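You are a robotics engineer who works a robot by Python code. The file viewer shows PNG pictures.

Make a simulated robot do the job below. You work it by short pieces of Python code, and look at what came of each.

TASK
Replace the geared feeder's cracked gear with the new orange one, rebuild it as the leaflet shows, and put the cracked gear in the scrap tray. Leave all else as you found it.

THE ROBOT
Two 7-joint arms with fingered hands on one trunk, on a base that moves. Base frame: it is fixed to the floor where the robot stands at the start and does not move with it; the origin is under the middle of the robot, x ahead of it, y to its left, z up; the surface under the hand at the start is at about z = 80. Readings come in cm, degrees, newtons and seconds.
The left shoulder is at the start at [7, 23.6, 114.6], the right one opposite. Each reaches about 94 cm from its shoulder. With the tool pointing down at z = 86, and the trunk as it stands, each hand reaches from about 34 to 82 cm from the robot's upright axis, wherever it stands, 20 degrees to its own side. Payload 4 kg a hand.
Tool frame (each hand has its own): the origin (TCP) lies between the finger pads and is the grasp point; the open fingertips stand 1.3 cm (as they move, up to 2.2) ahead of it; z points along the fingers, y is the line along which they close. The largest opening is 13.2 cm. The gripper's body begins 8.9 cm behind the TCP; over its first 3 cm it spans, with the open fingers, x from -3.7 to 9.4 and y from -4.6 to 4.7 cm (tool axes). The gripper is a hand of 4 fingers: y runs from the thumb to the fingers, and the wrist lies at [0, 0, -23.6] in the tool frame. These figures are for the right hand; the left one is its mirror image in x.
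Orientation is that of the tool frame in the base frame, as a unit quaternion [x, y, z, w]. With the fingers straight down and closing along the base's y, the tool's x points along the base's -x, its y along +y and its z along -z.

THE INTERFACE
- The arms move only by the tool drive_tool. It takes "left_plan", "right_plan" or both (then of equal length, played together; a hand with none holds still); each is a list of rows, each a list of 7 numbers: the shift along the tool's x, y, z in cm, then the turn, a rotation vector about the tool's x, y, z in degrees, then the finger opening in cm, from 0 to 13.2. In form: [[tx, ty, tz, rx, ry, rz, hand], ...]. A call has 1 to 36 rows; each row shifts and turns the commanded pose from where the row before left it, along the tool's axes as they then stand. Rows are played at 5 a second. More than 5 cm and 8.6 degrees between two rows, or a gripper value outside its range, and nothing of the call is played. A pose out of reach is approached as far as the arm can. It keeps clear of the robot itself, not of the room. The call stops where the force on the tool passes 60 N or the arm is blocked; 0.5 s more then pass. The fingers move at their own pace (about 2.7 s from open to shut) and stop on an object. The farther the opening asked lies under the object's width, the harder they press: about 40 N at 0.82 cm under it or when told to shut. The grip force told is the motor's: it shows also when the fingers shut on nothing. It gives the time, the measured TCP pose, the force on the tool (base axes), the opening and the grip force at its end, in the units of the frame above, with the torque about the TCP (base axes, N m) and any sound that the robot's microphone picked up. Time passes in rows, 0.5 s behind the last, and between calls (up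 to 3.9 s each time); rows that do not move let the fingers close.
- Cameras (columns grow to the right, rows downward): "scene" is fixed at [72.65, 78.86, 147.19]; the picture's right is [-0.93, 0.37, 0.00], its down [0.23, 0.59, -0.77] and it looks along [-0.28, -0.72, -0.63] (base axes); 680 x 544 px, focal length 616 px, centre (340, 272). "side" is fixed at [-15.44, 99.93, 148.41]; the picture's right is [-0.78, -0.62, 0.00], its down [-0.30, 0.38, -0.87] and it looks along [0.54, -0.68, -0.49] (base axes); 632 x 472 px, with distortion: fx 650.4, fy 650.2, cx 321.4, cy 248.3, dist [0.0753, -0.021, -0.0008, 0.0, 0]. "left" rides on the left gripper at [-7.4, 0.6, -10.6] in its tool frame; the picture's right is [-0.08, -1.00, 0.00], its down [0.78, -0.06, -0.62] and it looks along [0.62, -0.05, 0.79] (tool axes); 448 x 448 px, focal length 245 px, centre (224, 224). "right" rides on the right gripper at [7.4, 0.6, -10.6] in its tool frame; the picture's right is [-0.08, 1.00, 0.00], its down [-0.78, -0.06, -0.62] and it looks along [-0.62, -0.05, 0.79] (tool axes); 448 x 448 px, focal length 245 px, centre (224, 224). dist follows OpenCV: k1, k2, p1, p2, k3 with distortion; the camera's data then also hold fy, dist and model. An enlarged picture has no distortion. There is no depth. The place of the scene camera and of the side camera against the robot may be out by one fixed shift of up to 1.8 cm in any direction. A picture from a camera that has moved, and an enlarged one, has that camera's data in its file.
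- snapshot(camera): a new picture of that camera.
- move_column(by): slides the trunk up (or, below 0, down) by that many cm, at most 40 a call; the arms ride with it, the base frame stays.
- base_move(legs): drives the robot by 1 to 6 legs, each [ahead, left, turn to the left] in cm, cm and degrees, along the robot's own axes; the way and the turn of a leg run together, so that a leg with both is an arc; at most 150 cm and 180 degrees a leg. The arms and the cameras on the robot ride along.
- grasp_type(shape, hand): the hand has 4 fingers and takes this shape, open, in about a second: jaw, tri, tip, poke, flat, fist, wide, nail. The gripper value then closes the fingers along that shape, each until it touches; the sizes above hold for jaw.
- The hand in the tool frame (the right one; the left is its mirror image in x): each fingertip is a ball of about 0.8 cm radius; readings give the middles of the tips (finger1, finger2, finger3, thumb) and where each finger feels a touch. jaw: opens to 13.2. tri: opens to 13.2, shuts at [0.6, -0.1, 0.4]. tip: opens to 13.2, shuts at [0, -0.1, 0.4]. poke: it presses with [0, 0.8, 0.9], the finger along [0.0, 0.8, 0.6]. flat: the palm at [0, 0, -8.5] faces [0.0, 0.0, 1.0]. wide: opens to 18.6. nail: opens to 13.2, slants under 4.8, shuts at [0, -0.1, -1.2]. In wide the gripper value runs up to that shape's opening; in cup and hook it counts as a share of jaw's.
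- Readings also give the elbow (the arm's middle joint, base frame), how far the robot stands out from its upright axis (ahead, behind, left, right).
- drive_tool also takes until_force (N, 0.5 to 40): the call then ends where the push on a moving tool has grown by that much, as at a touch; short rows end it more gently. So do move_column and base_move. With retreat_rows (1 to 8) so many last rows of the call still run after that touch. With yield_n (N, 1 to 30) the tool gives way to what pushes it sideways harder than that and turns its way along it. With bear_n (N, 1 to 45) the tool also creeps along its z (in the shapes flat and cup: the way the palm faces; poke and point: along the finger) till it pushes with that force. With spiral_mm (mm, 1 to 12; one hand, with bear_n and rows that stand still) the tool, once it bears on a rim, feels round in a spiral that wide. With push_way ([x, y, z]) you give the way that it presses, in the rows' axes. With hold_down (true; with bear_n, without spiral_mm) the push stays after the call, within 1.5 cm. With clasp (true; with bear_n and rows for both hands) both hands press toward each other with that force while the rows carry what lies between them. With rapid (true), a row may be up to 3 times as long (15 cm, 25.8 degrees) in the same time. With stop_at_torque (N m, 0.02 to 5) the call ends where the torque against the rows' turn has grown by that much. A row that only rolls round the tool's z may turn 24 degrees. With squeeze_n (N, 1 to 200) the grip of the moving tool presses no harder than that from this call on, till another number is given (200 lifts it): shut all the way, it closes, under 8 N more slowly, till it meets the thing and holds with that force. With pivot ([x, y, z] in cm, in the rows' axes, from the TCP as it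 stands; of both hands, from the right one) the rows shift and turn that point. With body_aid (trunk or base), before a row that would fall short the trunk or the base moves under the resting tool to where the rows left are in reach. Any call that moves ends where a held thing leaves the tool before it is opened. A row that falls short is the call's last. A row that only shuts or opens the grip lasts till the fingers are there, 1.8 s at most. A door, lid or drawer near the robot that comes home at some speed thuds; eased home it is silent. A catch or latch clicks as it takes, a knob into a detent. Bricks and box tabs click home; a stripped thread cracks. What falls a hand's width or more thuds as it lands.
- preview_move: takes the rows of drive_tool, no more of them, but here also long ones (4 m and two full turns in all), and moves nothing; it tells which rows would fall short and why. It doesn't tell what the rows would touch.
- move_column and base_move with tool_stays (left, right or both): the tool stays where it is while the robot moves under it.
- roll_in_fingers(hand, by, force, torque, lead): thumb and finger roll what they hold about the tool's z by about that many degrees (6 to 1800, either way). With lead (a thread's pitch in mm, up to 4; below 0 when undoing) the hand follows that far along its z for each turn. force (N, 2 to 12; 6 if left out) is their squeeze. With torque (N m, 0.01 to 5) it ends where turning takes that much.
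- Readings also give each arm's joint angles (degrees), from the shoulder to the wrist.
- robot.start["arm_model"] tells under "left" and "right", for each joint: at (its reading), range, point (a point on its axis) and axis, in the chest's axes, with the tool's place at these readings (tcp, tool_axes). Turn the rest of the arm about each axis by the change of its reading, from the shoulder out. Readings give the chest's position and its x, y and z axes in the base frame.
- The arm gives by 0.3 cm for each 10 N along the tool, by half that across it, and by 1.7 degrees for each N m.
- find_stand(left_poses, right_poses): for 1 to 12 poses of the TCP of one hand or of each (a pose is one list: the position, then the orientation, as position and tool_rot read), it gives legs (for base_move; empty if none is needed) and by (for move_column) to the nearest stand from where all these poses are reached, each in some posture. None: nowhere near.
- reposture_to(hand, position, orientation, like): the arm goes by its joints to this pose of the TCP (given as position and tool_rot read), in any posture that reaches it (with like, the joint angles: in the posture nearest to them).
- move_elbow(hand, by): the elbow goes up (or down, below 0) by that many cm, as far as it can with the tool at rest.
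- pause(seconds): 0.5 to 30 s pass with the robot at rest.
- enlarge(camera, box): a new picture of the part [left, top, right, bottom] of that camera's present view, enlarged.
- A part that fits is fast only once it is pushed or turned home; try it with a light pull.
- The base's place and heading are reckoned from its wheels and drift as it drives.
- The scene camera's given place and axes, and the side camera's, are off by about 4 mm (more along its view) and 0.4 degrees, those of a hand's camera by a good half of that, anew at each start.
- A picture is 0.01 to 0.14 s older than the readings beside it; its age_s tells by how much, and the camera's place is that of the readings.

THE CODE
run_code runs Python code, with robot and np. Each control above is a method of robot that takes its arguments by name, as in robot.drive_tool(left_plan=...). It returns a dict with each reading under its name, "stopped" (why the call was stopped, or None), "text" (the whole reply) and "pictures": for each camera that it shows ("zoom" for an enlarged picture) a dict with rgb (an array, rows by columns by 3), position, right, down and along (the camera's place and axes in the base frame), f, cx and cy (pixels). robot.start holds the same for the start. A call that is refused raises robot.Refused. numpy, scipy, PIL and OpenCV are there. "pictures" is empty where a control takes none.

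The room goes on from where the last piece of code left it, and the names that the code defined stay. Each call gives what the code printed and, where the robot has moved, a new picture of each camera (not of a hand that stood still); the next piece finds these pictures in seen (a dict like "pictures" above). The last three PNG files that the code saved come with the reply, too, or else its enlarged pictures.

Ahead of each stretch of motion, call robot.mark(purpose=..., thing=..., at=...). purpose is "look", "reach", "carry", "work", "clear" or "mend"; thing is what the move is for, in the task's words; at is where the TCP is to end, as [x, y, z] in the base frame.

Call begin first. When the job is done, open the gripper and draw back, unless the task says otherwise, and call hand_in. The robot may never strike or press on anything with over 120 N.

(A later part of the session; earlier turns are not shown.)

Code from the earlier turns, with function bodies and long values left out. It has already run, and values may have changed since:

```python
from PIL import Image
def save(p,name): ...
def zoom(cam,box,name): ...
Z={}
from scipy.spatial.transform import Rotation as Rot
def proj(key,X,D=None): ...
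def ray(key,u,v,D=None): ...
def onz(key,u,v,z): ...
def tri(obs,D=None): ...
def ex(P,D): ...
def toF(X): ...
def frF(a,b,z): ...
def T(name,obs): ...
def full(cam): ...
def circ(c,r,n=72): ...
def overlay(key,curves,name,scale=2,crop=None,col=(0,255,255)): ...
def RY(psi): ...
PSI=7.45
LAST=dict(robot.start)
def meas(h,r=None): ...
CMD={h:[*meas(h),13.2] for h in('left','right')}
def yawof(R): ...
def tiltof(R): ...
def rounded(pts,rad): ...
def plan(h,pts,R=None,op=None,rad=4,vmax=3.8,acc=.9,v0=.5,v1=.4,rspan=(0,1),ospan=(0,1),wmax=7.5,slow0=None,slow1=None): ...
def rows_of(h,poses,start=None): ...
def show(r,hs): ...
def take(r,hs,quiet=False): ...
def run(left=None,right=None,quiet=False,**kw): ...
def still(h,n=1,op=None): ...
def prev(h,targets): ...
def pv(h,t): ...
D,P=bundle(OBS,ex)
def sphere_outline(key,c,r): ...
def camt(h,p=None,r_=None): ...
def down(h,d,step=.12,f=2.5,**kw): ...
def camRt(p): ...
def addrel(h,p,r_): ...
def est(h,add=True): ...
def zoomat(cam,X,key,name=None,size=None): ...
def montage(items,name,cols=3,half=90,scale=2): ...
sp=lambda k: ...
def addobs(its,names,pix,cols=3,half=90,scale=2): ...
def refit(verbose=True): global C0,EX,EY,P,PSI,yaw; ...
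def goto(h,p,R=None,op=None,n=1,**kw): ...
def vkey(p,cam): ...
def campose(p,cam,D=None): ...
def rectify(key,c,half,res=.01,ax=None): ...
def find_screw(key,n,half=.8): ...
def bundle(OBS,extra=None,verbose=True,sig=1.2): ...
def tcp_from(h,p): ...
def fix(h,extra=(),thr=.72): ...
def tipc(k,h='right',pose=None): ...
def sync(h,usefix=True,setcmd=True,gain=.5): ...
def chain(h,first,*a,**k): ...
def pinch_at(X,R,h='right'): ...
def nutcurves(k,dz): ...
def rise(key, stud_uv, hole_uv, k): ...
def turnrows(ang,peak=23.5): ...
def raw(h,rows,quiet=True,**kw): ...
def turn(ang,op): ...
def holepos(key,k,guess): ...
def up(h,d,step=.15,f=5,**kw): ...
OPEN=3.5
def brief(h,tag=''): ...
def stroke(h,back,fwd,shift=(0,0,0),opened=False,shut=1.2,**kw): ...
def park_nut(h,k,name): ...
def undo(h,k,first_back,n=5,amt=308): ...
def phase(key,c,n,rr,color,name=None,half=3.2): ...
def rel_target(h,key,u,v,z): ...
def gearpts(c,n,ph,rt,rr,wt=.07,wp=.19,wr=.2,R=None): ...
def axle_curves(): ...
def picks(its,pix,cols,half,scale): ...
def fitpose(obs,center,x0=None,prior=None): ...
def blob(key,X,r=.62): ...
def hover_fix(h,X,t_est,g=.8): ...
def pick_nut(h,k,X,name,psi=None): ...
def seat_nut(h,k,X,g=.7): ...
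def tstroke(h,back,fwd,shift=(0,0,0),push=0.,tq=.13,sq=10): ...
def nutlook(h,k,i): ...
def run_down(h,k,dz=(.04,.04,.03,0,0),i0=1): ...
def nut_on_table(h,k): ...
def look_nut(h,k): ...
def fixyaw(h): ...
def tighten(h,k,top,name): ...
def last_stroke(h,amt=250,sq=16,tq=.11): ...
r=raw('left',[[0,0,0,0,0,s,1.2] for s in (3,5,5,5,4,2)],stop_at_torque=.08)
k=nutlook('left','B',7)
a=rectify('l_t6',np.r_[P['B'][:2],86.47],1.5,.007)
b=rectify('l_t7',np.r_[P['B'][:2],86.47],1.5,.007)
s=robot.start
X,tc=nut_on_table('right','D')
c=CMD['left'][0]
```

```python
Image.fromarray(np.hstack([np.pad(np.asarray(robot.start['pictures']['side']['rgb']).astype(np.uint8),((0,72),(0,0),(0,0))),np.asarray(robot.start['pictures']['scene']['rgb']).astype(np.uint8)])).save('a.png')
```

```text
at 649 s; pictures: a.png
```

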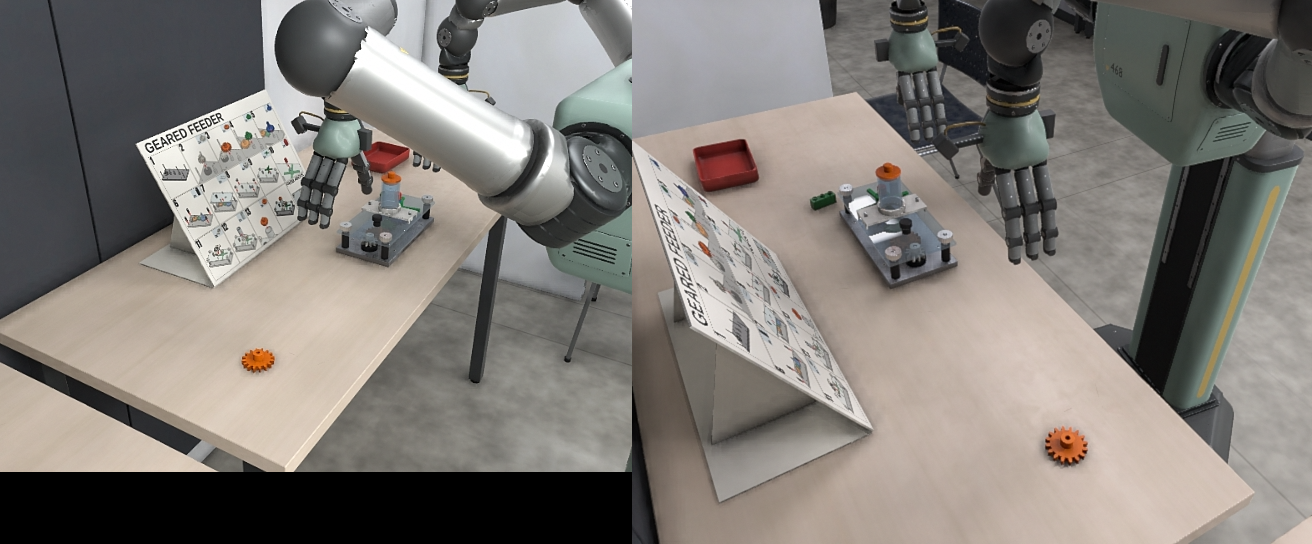

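```python
robot.mark(purpose='clear',thing='nut B',at=[48,25,101])
c,Rl,_=CMD['left']
pl=chain('left',[[c.copy(),Rl,3.9]],[np.r_[c[:2],93.],np.array([48,25,101.])],RY(0),op=5,rad=4,vmax=3.5,acc=.8,v0=.4,v1=.3,rspan=(.12,.95))
r=run(left=pl,quiet=True); brief('left')
robot.mark(purpose='reach',thing='nut D',at=np.r_[X[:2],81.5].tolist())
hover_fix('right',X,tc,.8)
X=pick_nut('right','D',X-.12*CMD['right'][1][:,1],'nut D',psi=110)
```

```text
F [ -0.27  34.23 100.73] yaw -0.3 tilt [ 0.46 -0.23] force [-0.2, 0.5, -0.1] tq [0.01, 0.01, 0.02] grip 0.1 open 4.94 j7 -115.9 None []
at nut F [-11.81 -16.47  81.44] yaw 60.0 tilt [0.3  0.17] force [0.0, -1.1, 0.0] tq [0.01, 0.01, 0.02] grip 0.0 open 3.43 j7 8.6 None []
shut F [-11.8  -16.48  81.49] yaw 60.0 tilt [0.34 0.33] force [0.8, 0.5, 1.3] tq [0.01, 0.02, 0.01] grip 8.3 open 1.9 j7 8.5 None ['right_touch: [-, [0.05, 1.58, 0.94], -, [0.09, -1.11, 0.26]]']
over stud F [ -4.52 -10.61  88.53] yaw 110.0 tilt [0.54 0.18] force [-0.2, 0.4, -1.5] tq [0.02, -0.02, 0.0] grip 7.7 open 1.82 j7 -37.5 None ['right_touch: [-, [0.14, 1.42, 0.63], -, [0.06, -1.13, 0.33]]']
    fix right ['scFR'] [ 0.02  0.08  0.06  0.07 -0.03  0.01] cost 1.4
    est right [ 49.61 -19.99  88.53] F [ -4.49 -10.61  88.53] yaw 109.84 tilt [0.62 0.27] vs cmd [-0.05  0.06 -0.02] vs read [0.02 0.   0.  ]
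nut top [ -4.61 -10.88  88.37] stud [ -4.6  -10.72  86.59] in tool [0.23 0.19 0.17]
at 662 s; pictures: scene, right, left, side, a.png, b.png, c.png
```

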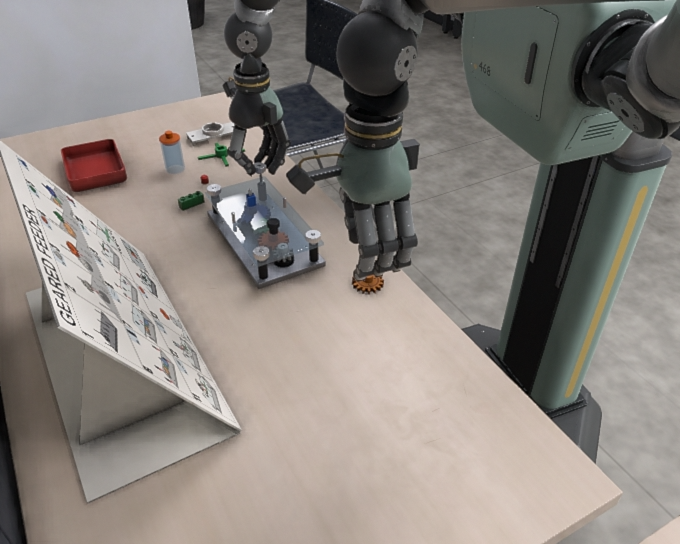

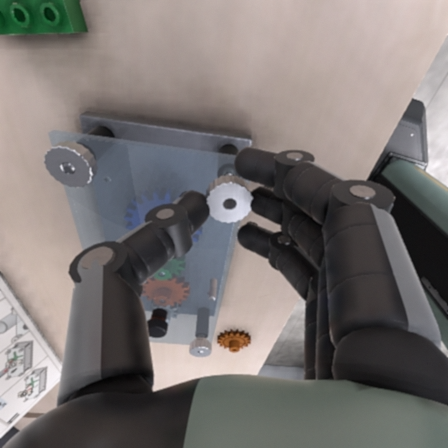

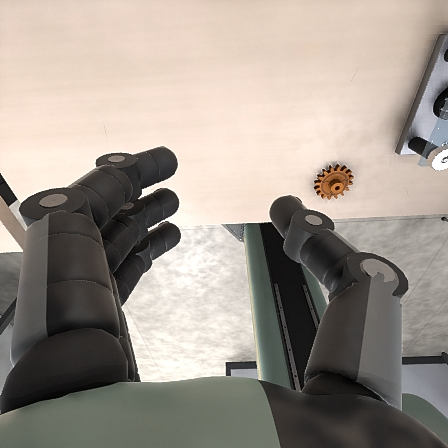

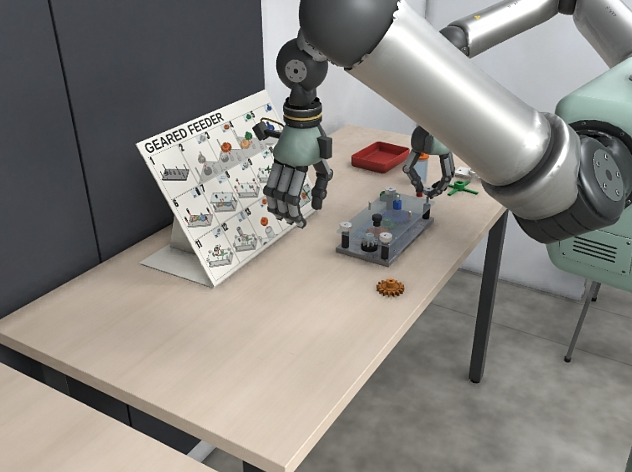

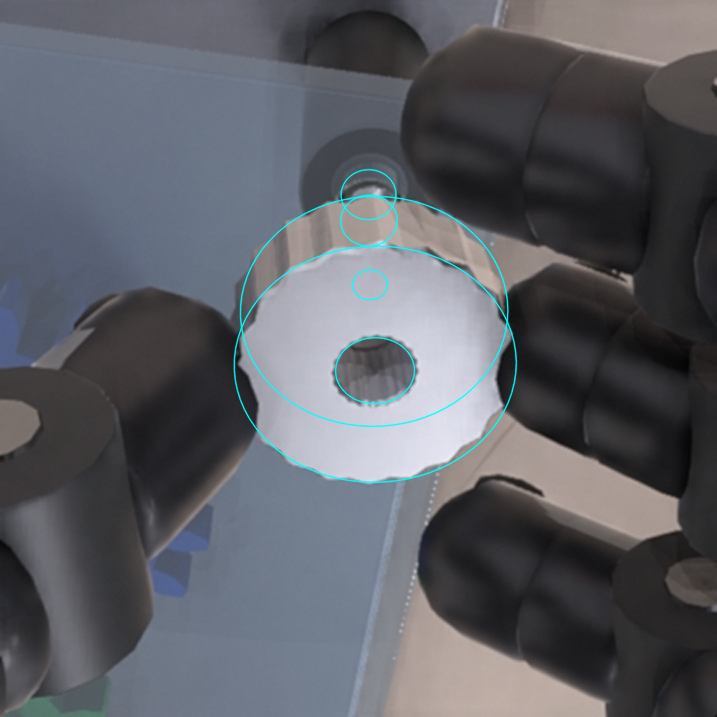

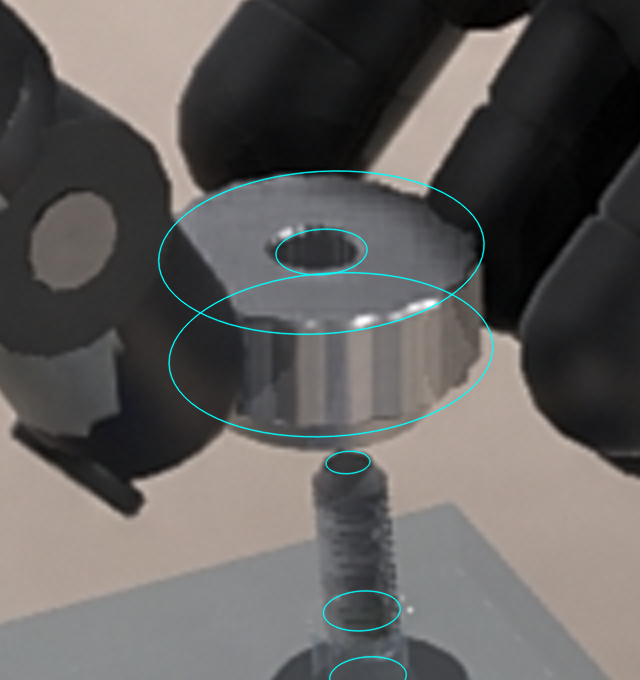

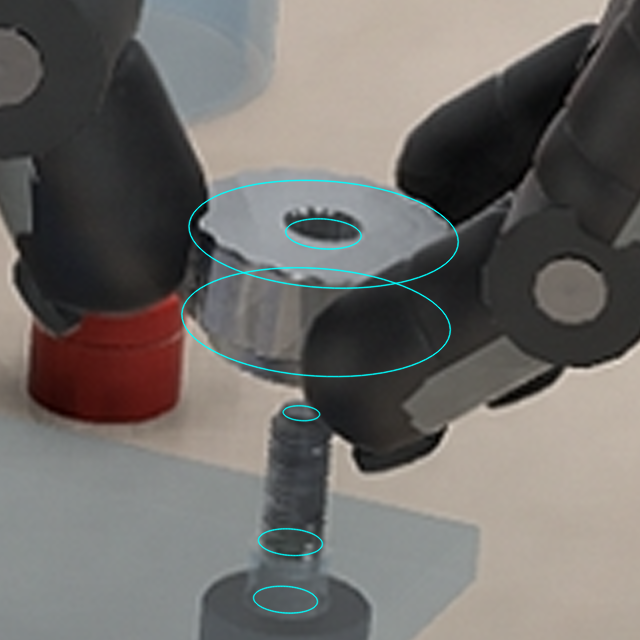

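```python
X=T('nutD',[('r_nut',375/1.6,371/1.6),('s_nut',260+315/4,210+248/4),('d_nut',236+323/4,175+225/4)])
X=seat_nut('right','D',X,.8)
```

```text
nutD [ -4.58 -10.91  88.42] [ 49.57 -20.3   88.42] [array([-1.3, -0.2]), array([ 0.3, -0.8]), array([-0. ,  0.5])]
    fix right ['scFR'] [-0.02 -0.01 -0.02 -0.02  0.02  0.  ] cost 0.1
    est right [ 49.54 -19.81  87.05] F [ -4.54 -10.43  87.05] yaw 109.88 tilt [0.51 0.18] vs cmd [-0.08  0.09  0.38] vs read [ 0.04 -0.02  0.02]
seat F [ -4.58 -10.4   87.03] yaw 110.0 tilt [0.38 0.15] force [1.5, 1.6, 0.2] tq [-0.03, 0.05, -0.03] grip 7.7 open 1.61 j7 -37.2 stopped in row 14 (right hand): the force on the tool changed by as much as was asked; the commanded pose now lies on the row's line, as far along as the tool got ['right_touch: [-, [0.11, 1.38, 0.6], -, [0.11, -1.02, 0.36]]']
    fix right ['scFR'] [-0.03 -0.01 -0.02 -0.02  0.02  0.01] cost 0.2
    est right [ 49.54 -19.81  87.05] F [ -4.54 -10.43  87.05] yaw 109.89 tilt [0.5  0.18] vs cmd [-0.  0. -0.] vs read [ 0.04 -0.02  0.02]
nut top [ -4.66 -10.73  86.9 ] stud [ -4.6  -10.72  86.59] in tool [0.23 0.21 0.17]
at 665 s; pictures: scene, right, side, a.png, b.png, c.png
```

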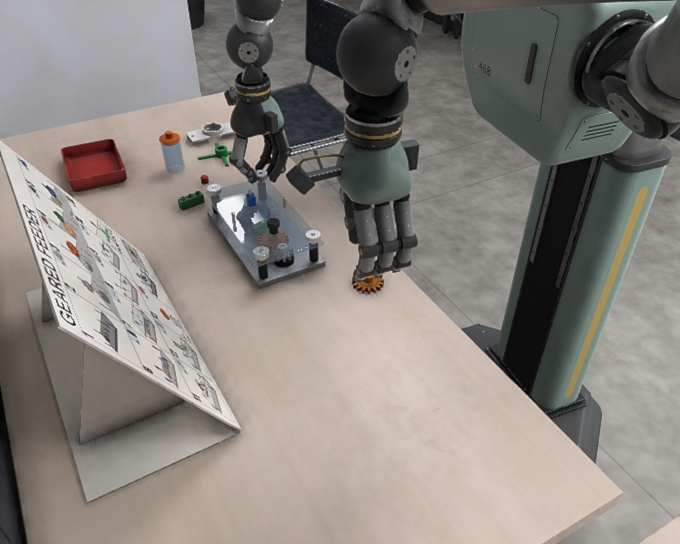

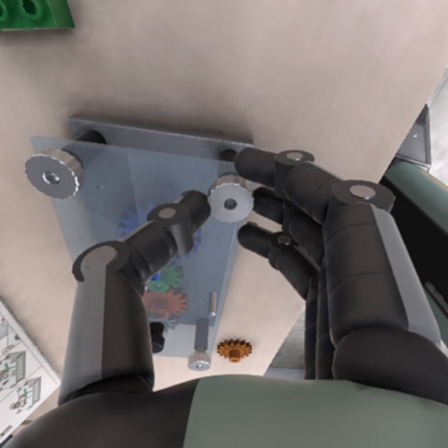

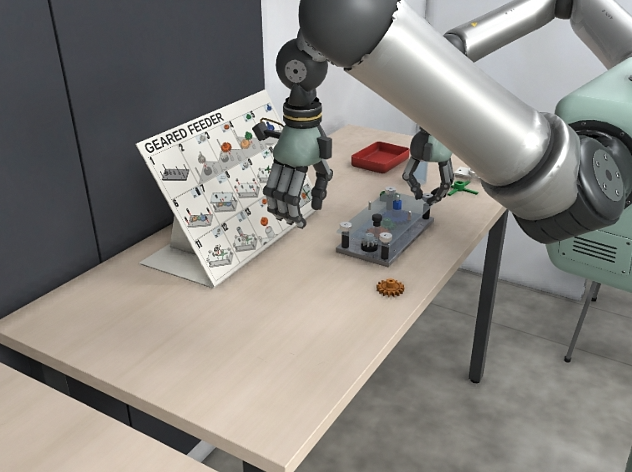

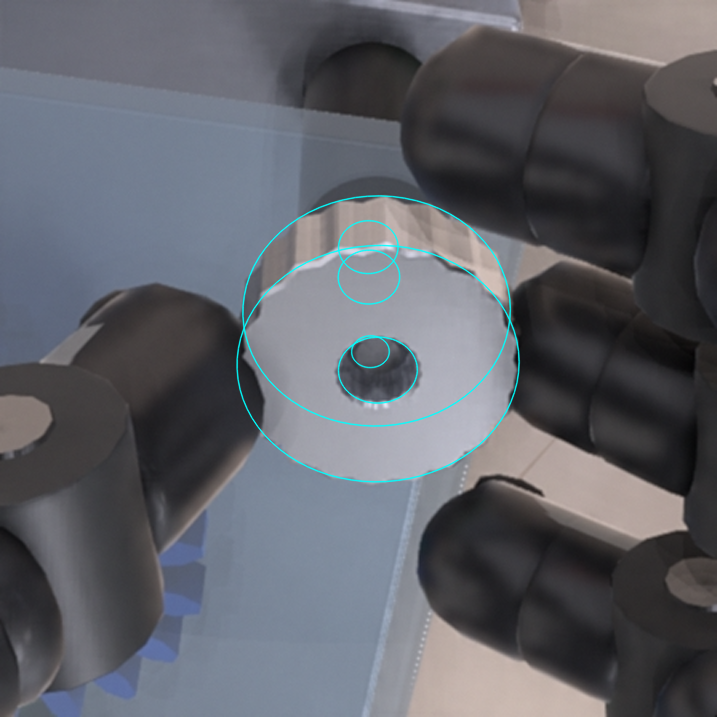

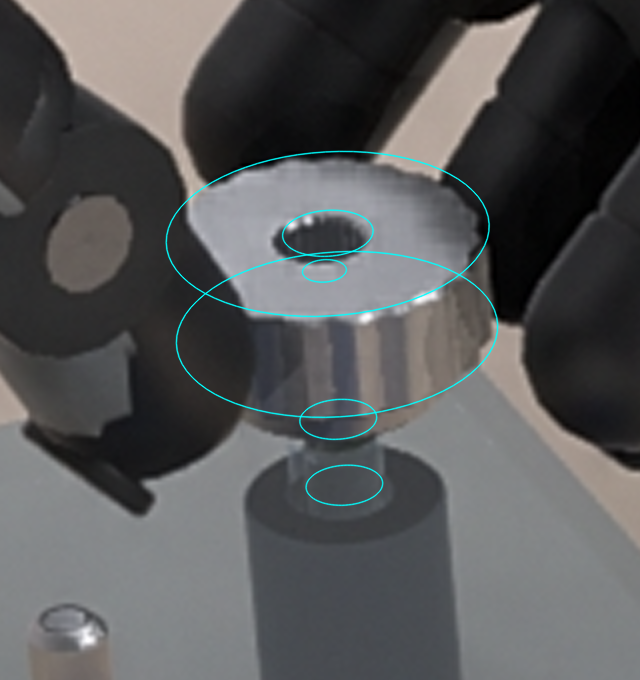

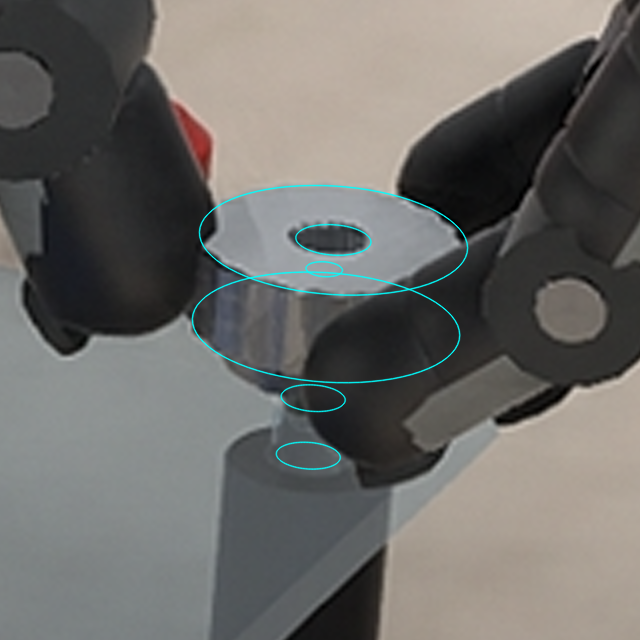

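```python
r=tighten('right','D',222,'nut D')
```

```text
0 F [ -4.7  -10.67  86.88] yaw -86.2 tilt [0.23 0.25] force [-4.8, 0.8, -0.2] tq [-0.01, 0.08, 0.01] grip 8.7 open 1.86 j7 156.8 None ['right_touch: [-, [0.04, 1.27, 0.54], -, [0.04, -1.24, 0.37]]']
1 F [ -4.67 -10.66  86.83] yaw -86.0 tilt [0.56 0.1 ] force [-6.0, 0.5, 0.4] tq [0.0, 0.0, 0.02] grip 12.4 open 1.83 j7 157.3 None ['right_touch: [-, [0.01, 1.21, 0.56], -, [0.01, -1.25, 0.33]]']
2 F [ -4.68 -10.52  86.63] yaw -86.0 tilt [0.56 0.1 ] force [-5.4, -0.3, 0.1] tq [0.01, -0.01, -0.01] grip 12.4 open 1.78 j7 157.3 None ['right_touch: [-, [-0.07, 1.32, 0.58], -, [-0.03, -1.12, 0.31]]']
3 F [ -4.72 -10.71  86.64] yaw -86.5 tilt [0.39 0.42] force [-6.0, 2.1, 0.4] tq [-0.01, 0.04, 0.03] grip 11.7 open 1.8 j7 157.0 None ['right_touch: [-, [-0.03, 1.34, 0.61], -, [-0.01, -1.2, 0.3]]']
at 704 s; pictures: scene, right, side, a.png
```

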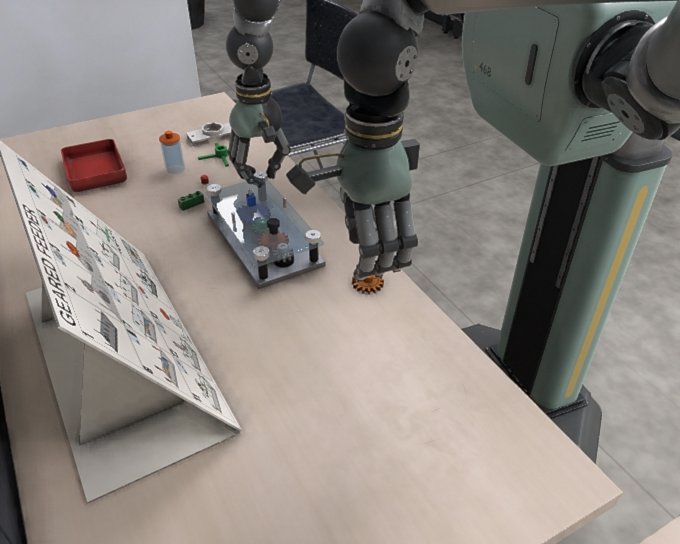

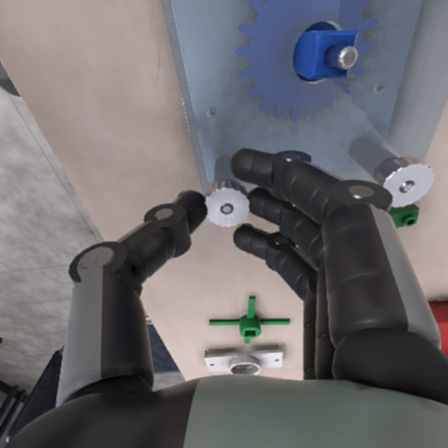

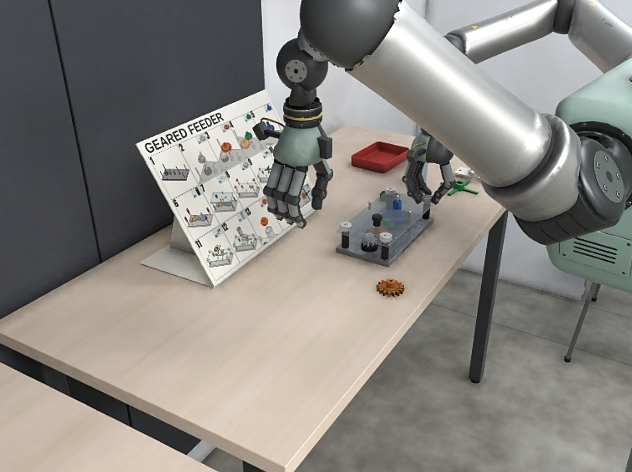

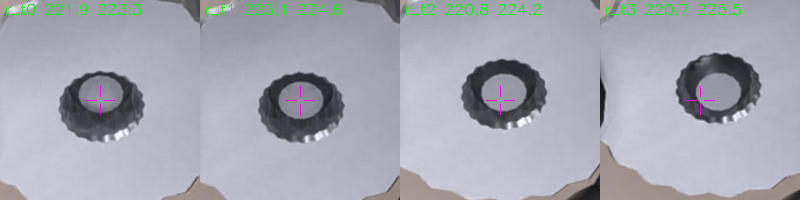

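```python
r=last_stroke('right',308)
k=nutlook('right','D',7)
montage([('r_t3',P['D']),(k,P['D'])],'a.png',cols=2,half=120,scale=2)
```

```text
last F [ -4.63 -10.94  86.71] yaw -86.2 tilt [ 0.41 -0.07] force [-1.8, -2.7, 0.1] tq [-0.02, 0.0, 0.04] grip 7.0 open 1.41 j7 157.2 None ['right_touch: [-, [0.12, 1.19, 0.45], -, [-0.1, -1.35, 0.45]]']
at 715 s; pictures: scene, right, side, a.png
```

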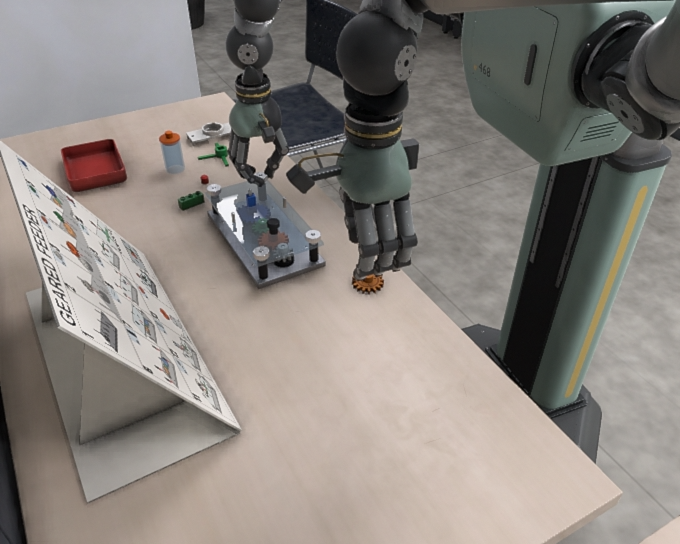

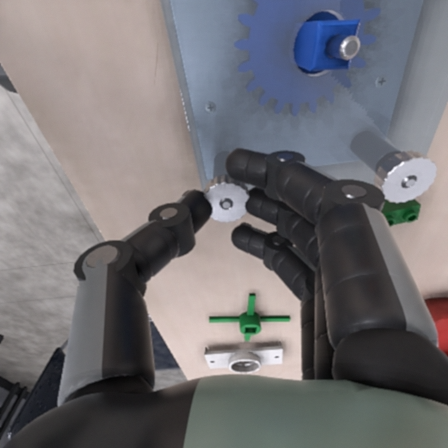

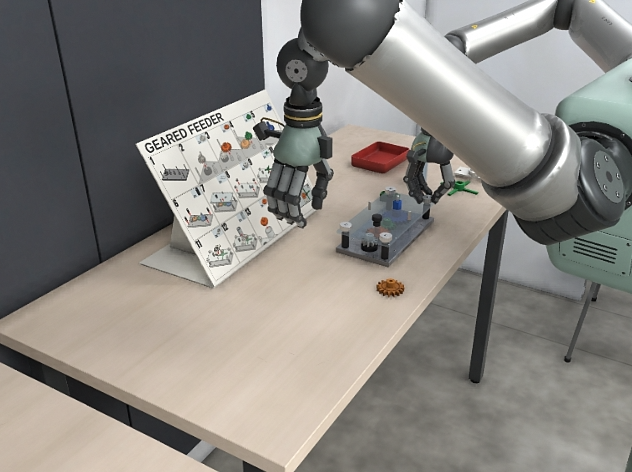

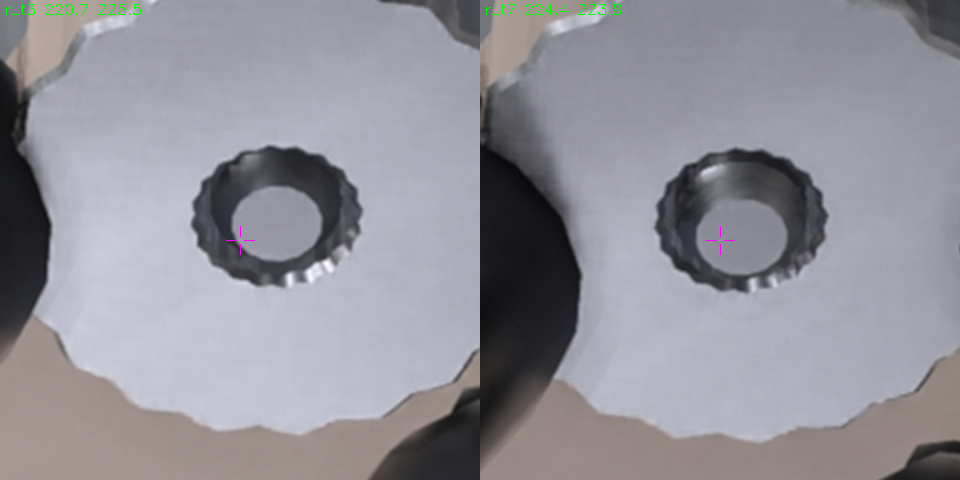

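```python
print([l for l in LAST['text'].splitlines() if 'allow' in l])
r=raw('right',[[0,0,0,0,0,0,.7]]+[[0,0,0,0,0,s,.7] for s in (3,4,4,4,3)],stop_at_torque=.12,squeeze_n=16)
if r['stopped']: fixyaw('right')
brief('right')
k=nutlook('right','D',8)
a=rectify('r_t7',np.r_[P['D'][:2],86.47],1.5,.007); b=rectify('r_t8',np.r_[P['D'][:2],86.47],1.5,.007)
Image.fromarray(np.hstack([a,b])).save('a.png')
```

```text
["right joints allow a turn about the tool's z of: [10.0, -330.0]"]
 F [ -4.76 -10.54  86.65] yaw -104.3 tilt [0.45 0.35] force [-6.5, 1.4, 0.5] tq [0.03, -0.03, -0.01] grip 14.4 open 0.98 j7 173.3 None ['right_touch: [-, [-0.05, 1.35, 0.62], -, [0.01, -1.0, 0.36]]']
at 717 s; pictures: scene, right, side, a.png
```

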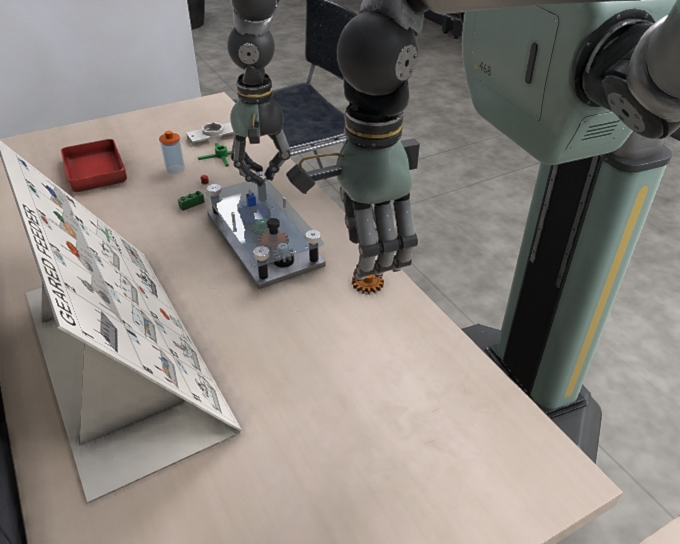

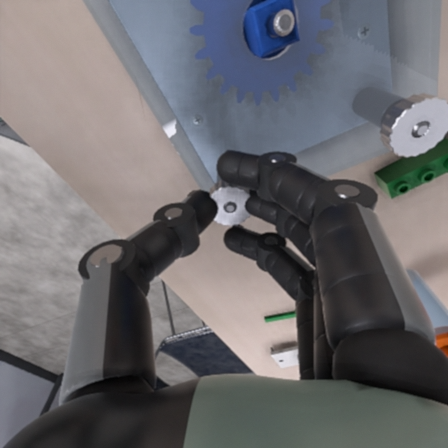

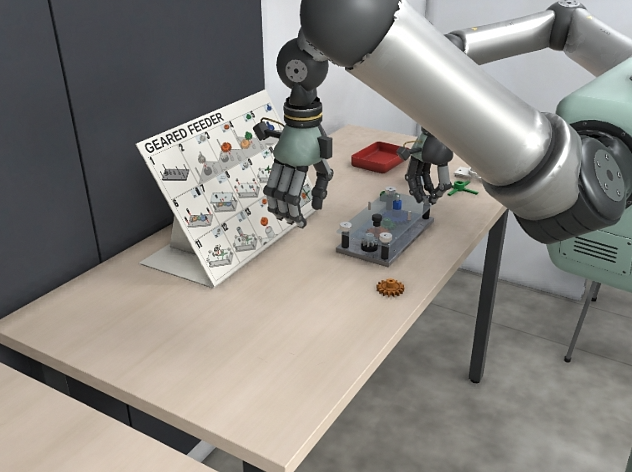

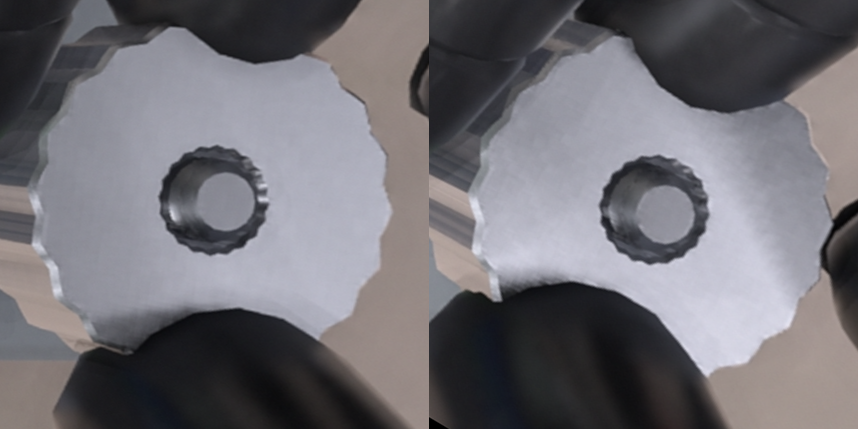

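```python
h='right'
r=raw(h,[[0,0,0,0,0,0,OPEN]]+turn(150,OPEN)+[[0,0,0,0,0,0,1.0]],squeeze_n=14)
r=raw(h,[[0,0,0,0,0,s,1.0] for s in [5,10]+[12]*10],stop_at_torque=.13)
if r['stopped']: fixyaw(h)
brief(h)
k=nutlook('right','D',9)
montage([('r_t7',P['D']),(k,P['D'])],'a.png',cols=2,half=120,scale=2)
```

```text
t 723.9 stopped: stopped in row 5 (right hand): the torque grew by the amount asked; the commanded pose is now the measured one
  right pos [ 49.93 -20.33  86.72] F [ -4.22 -10.99  86.72] yaw 6.5 tilt [0.8  0.05] | cmd err [ 0.41 -0.27 -0.09] | force [2.7, -2.0, 0.6] tq [0.01, 0.01, 0.06] open 1.56 grip 14.2
    tips [[2.33, 1.04, 0.31], [-0.06, 2.12, 0.64], [-2.22, 0.98, 0.42], [0.02, -1.64, 0.28]] joints [118.4, 37.7, -122.1, 112.4, -68.4, 14.4, 64.8]
    > right_touch: [-, [0.17, 1.49, 0.59], -, [0.14, -0.86, 0.33]]
    > right joints allow a turn about the tool's z of: [110.0, -240.0]
    > stopped in row 5 (right hand): the torque grew by the amount asked; the commanded pose is now the measured one
 F [ -4.22 -10.99  86.72] yaw 6.5 tilt [0.8  0.05] force [2.7, -2.0, 0.6] tq [0.01, 0.01, 0.06] grip 14.2 open 1.56 j7 64.8 stopped in row 5 (right hand): the torque grew by the amount asked; the commanded pose is now the measured one ['right_touch: [-, [0.17, 1.49, 0.59], -, [0.14, -0.86, 0.33]]']
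at 724 s; pictures: scene, right, side, a.png
```

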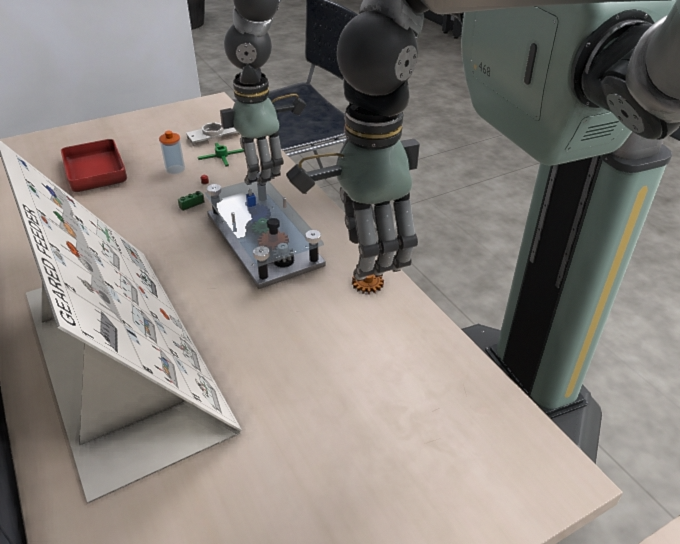

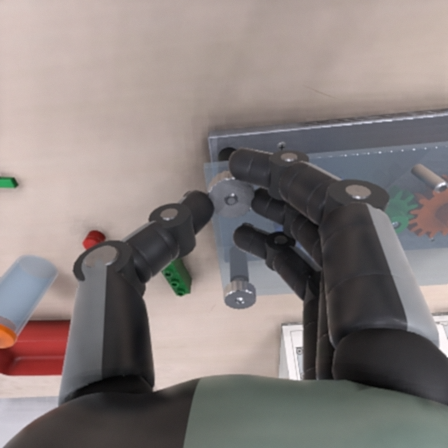

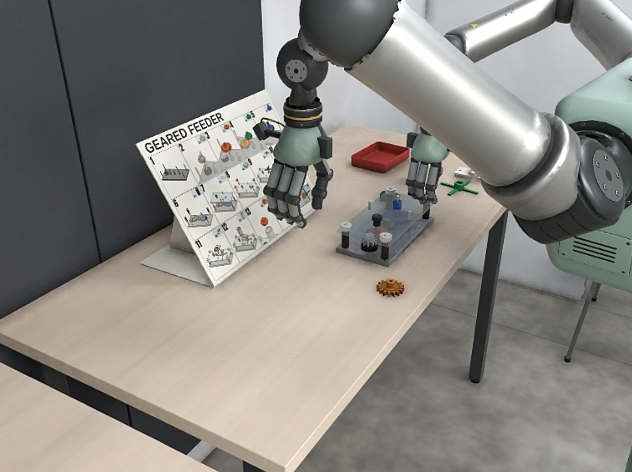

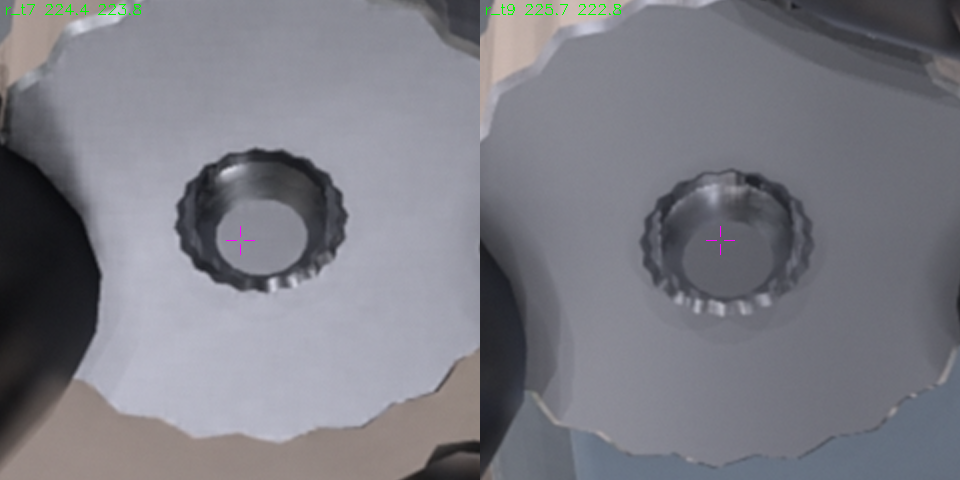

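```python
t,R=sync('right'); CMD['right'][1]=RY(yawof(CMD['right'][1]))
RO=frF(-4.37,-32.6,81.0)
zoomat('scene',RO,'s_ro'); zoomat('side',RO,'d_ro'); zoomat('scene',P['axle']-[0,0,1.5],'s_sh'); zoomat('side',P['axle']-[0,0,1.5],'d_sh')
def sq(c,w,ang):
    a=np.radians(ang+PSI+45+90*np.arange(5)); return np.asarray(c)+w/np.sqrt(2)*np.stack([np.cos(a),np.sin(a),0*a],1)
def cross(c,L,ang):
    a=np.radians(ang+PSI); u=np.array([np.cos(a),np.sin(a),0]); v=np.array([-u[1],u[0],0]); c=np.asarray(c)
    return [np.array([c-L*u,c+L*u]),np.array([c-L*v,c+L*v])]
overlay('s_ro',cross(frF(-4.37,-32.6,80.6),5.5,-8)+[circ(frF(-4.37,-32.6,82.0),1.35)],'a.png',1.5)
overlay('d_ro',cross(frF(-4.37,-32.6,80.6),5.5,-8)+[circ(frF(-4.37,-32.6,82.0),1.35)],'b.png',1.5)
cv=[sq(frF(0,-4.5,86.95),1.4,-6),sq(frF(0,-4.5,85.3),1.4,-6),circ(P['axle'],.3)]
overlay('s_sh',cv,'c.png',3,(220,170,460,380))
print([k for k in Z if 'ro' in k or 'rot' in k])
```

```text
fix right ['scFL', 'scNR'] [-0.06 -0.03 -0.04 -0.01  0.04 -0.06] cost 1.1
    est right [ 49.99 -20.35  86.72] F [ -4.17 -11.03  86.72] yaw 6.53 tilt [0.82 0.18] vs cmd [ 0.46 -0.29 -0.09] vs read [ 0.06 -0.02  0.  ]
['r_rot0', 'r_rot1', 'r_rotT', 's_rotT', 's_ro', 'd_ro']
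at 724 s; pictures: a.png, b.png, c.png
```

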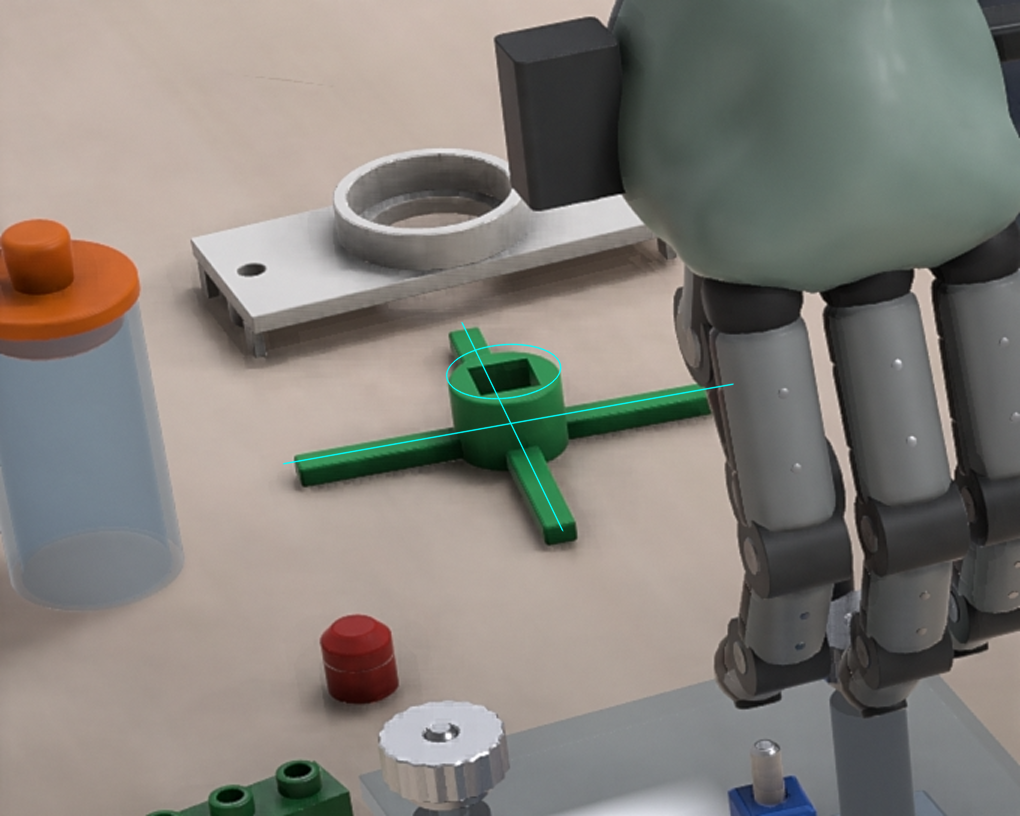

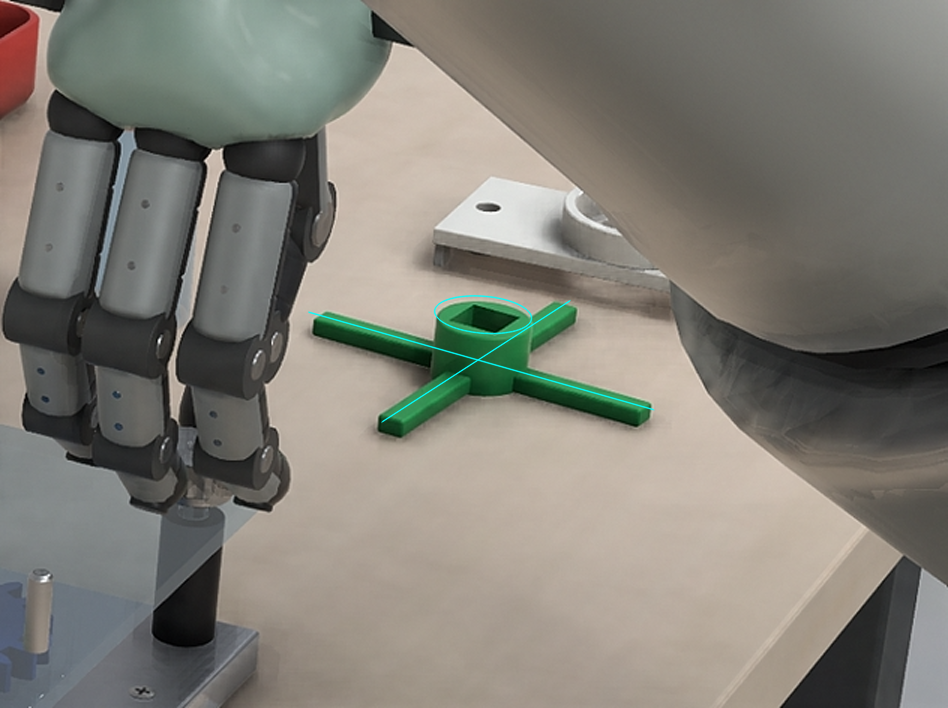

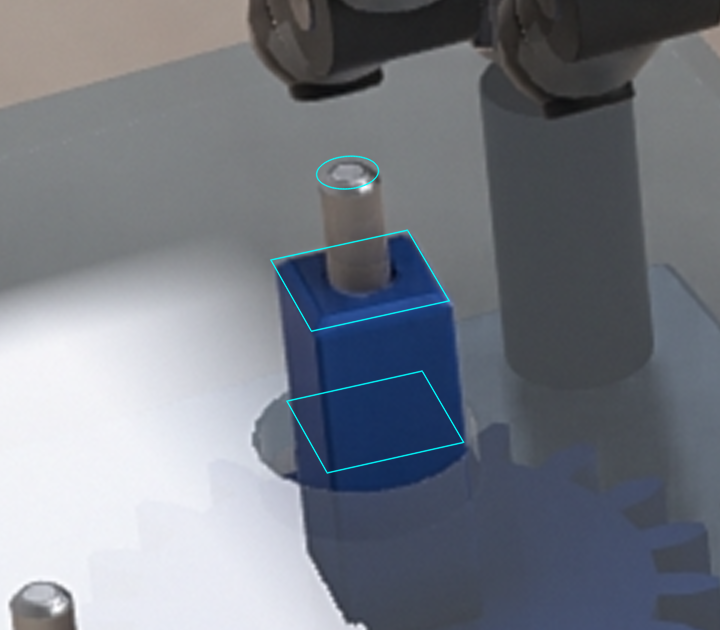

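```python
h='right'
RO=T('hub top',[('s_ro',504.5/1.5,378/1.5),('d_ro',483.5/1.5,319/1.5)])
robot.mark(purpose='reach',thing='green rotor',at=np.r_[RO[:2],81.9].tolist())
c,Rr,_=CMD[h]
p1=frF(-4.3,-18,91.5)
r=run(right=chain(h,[[c.copy(),Rr,3.9]],[np.r_[c[:2],90.5],p1],RY(25),op=6,rad=2.5,vmax=2.5,acc=.7,v0=.4,v1=.6,rspan=(.3,1),ospan=(.3,1)),quiet=True)
take(robot.grasp_type(shape='tip',hand=h),[h],True); CMD[h][2]=13.2
hov=np.r_[RO[:2],84.2]+.05*RY(52)[:,1]
r=run(right=plan(h,[np.r_[hov[:2],90.5],hov],RY(52),op=4.3,rad=4,vmax=2.6,acc=.6,v0=.6,v1=.3,rspan=(0,.75),ospan=(0,.7)),quiet=True); brief(h)
t,R=sync(h,setcmd=False)
zoomat(h,RO,'r_ro',None,200)
overlay('r_ro',cross(np.r_[RO[:2],80.55],5.3,-8)+[circ(RO,1.35),sq(RO,1.5,-8)],'a.png',2)
print(LAST['right_fingertips'])
```

```text
hub top [ -4.38 -32.64  81.83] [ 52.6  -41.81  81.83] [array([-0.1, -0.7]), array([-0.2,  0.5])]
 F [ -4.51 -32.32  84.3 ] yaw 52.1 tilt [0.87 0.3 ] force [0.6, 0.7, 0.0] tq [0.01, -0.02, -0.01] grip 0.0 open 4.24 j7 -16.2 None []
    est right [ 52.5  -41.51  84.27] F [ -4.44 -32.33  84.27] yaw 52.10 tilt [0.73 0.23] vs cmd [-0.06  0.26  0.07] vs read [ 0.07 -0.   -0.03]
[[2.28, 10.32, -1.3], [0.05, 2.94, 0.53], [-2.34, 10.1, -1.14], [-0.04, -3.16, 0.41]]
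at 731 s; pictures: scene, right, side, a.png
```

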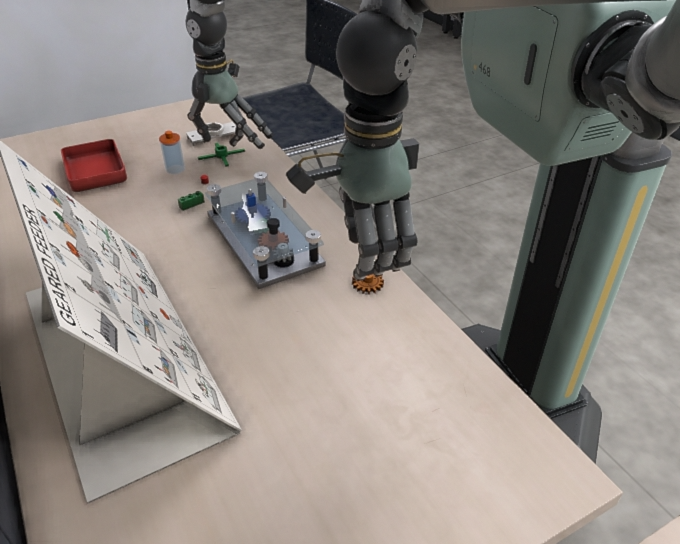

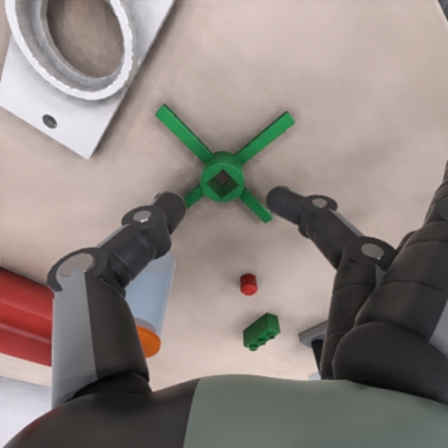

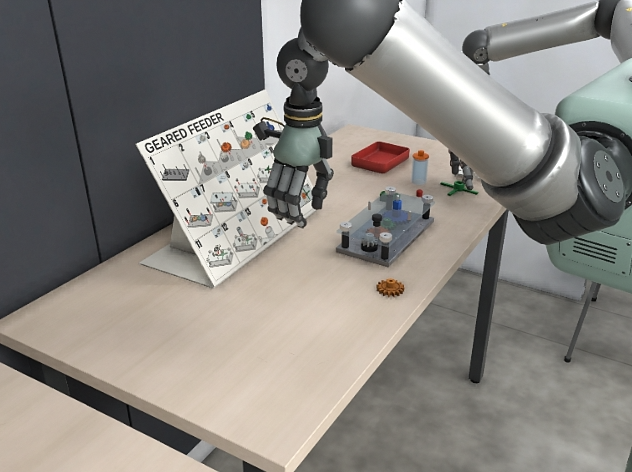

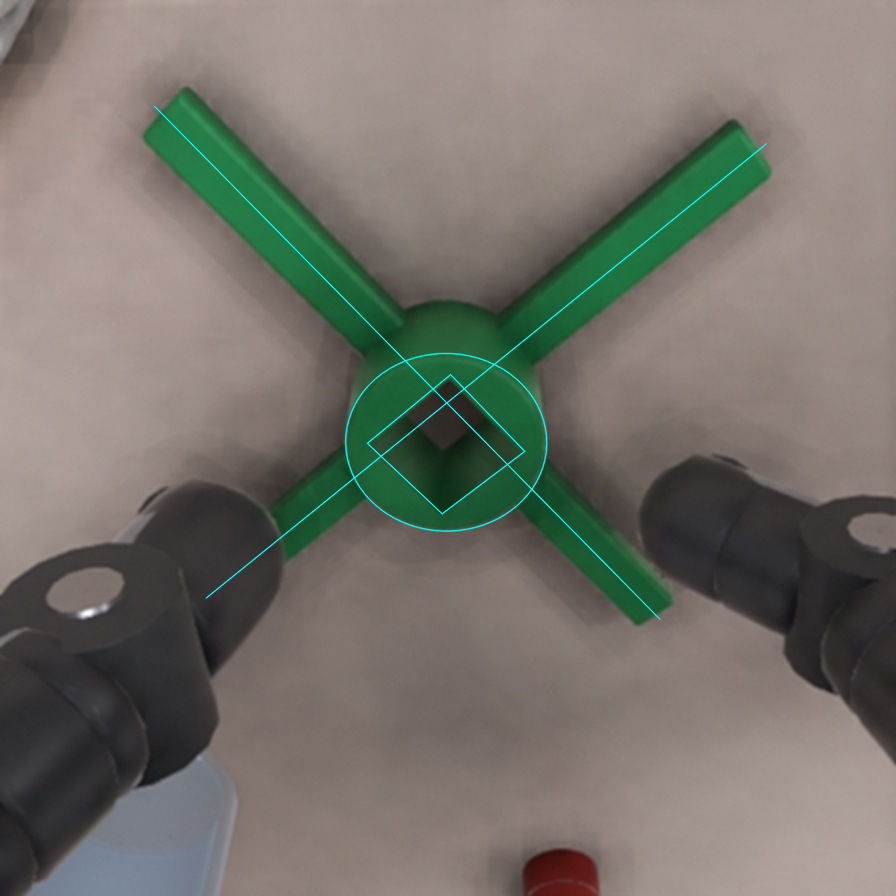

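```python
hover_fix(h,RO,t,.8)
tg=np.r_[RO[:2],81.85]+.08*RY(52)[:,1]
r=run(right=plan(h,[np.r_[tg[:2],83.3],tg],op=4.0,rad=.5,vmax=.7,v0=.4,v1=.2),until_force=4,quiet=True); brief(h)
r=run(right=still(h,1,1.5),squeeze_n=10,quiet=True); brief(h,'shut')
t,R=sync(h,setcmd=False)
zoomat(h,RO,'r_ro2',None,230)
overlay('r_ro2',cross(np.r_[RO[:2],80.55],5.2,-8)+[circ(RO,1.35),sq(RO,1.5,-8)],'a.png',2)
```

```text
F [ -4.6 -32.7  82. ] yaw 52.1 tilt [0.77 0.25] force [-0.1, 0.1, -0.1] tq [0.01, 0.02, 0.02] grip 0.1 open 4.02 j7 -16.8 None []
shut F [ -4.6  -32.7   82.02] yaw 52.1 tilt [0.87 0.3 ] force [-0.1, 0.1, 0.4] tq [0.01, 0.01, 0.01] grip 9.3 open 2.43 j7 -16.8 None ['right_touch: [-, [0.07, 1.38, 0.54], -, [0.21, -1.34, 0.23]]']
    est right [ 52.46 -41.91  81.97] F [ -4.53 -32.72  81.97] yaw 52.19 tilt [0.82 0.22] vs cmd [-0.08 -0.15  0.12] vs read [ 0.07 -0.01 -0.05]
at 734 s; pictures: scene, right, side, a.png
```

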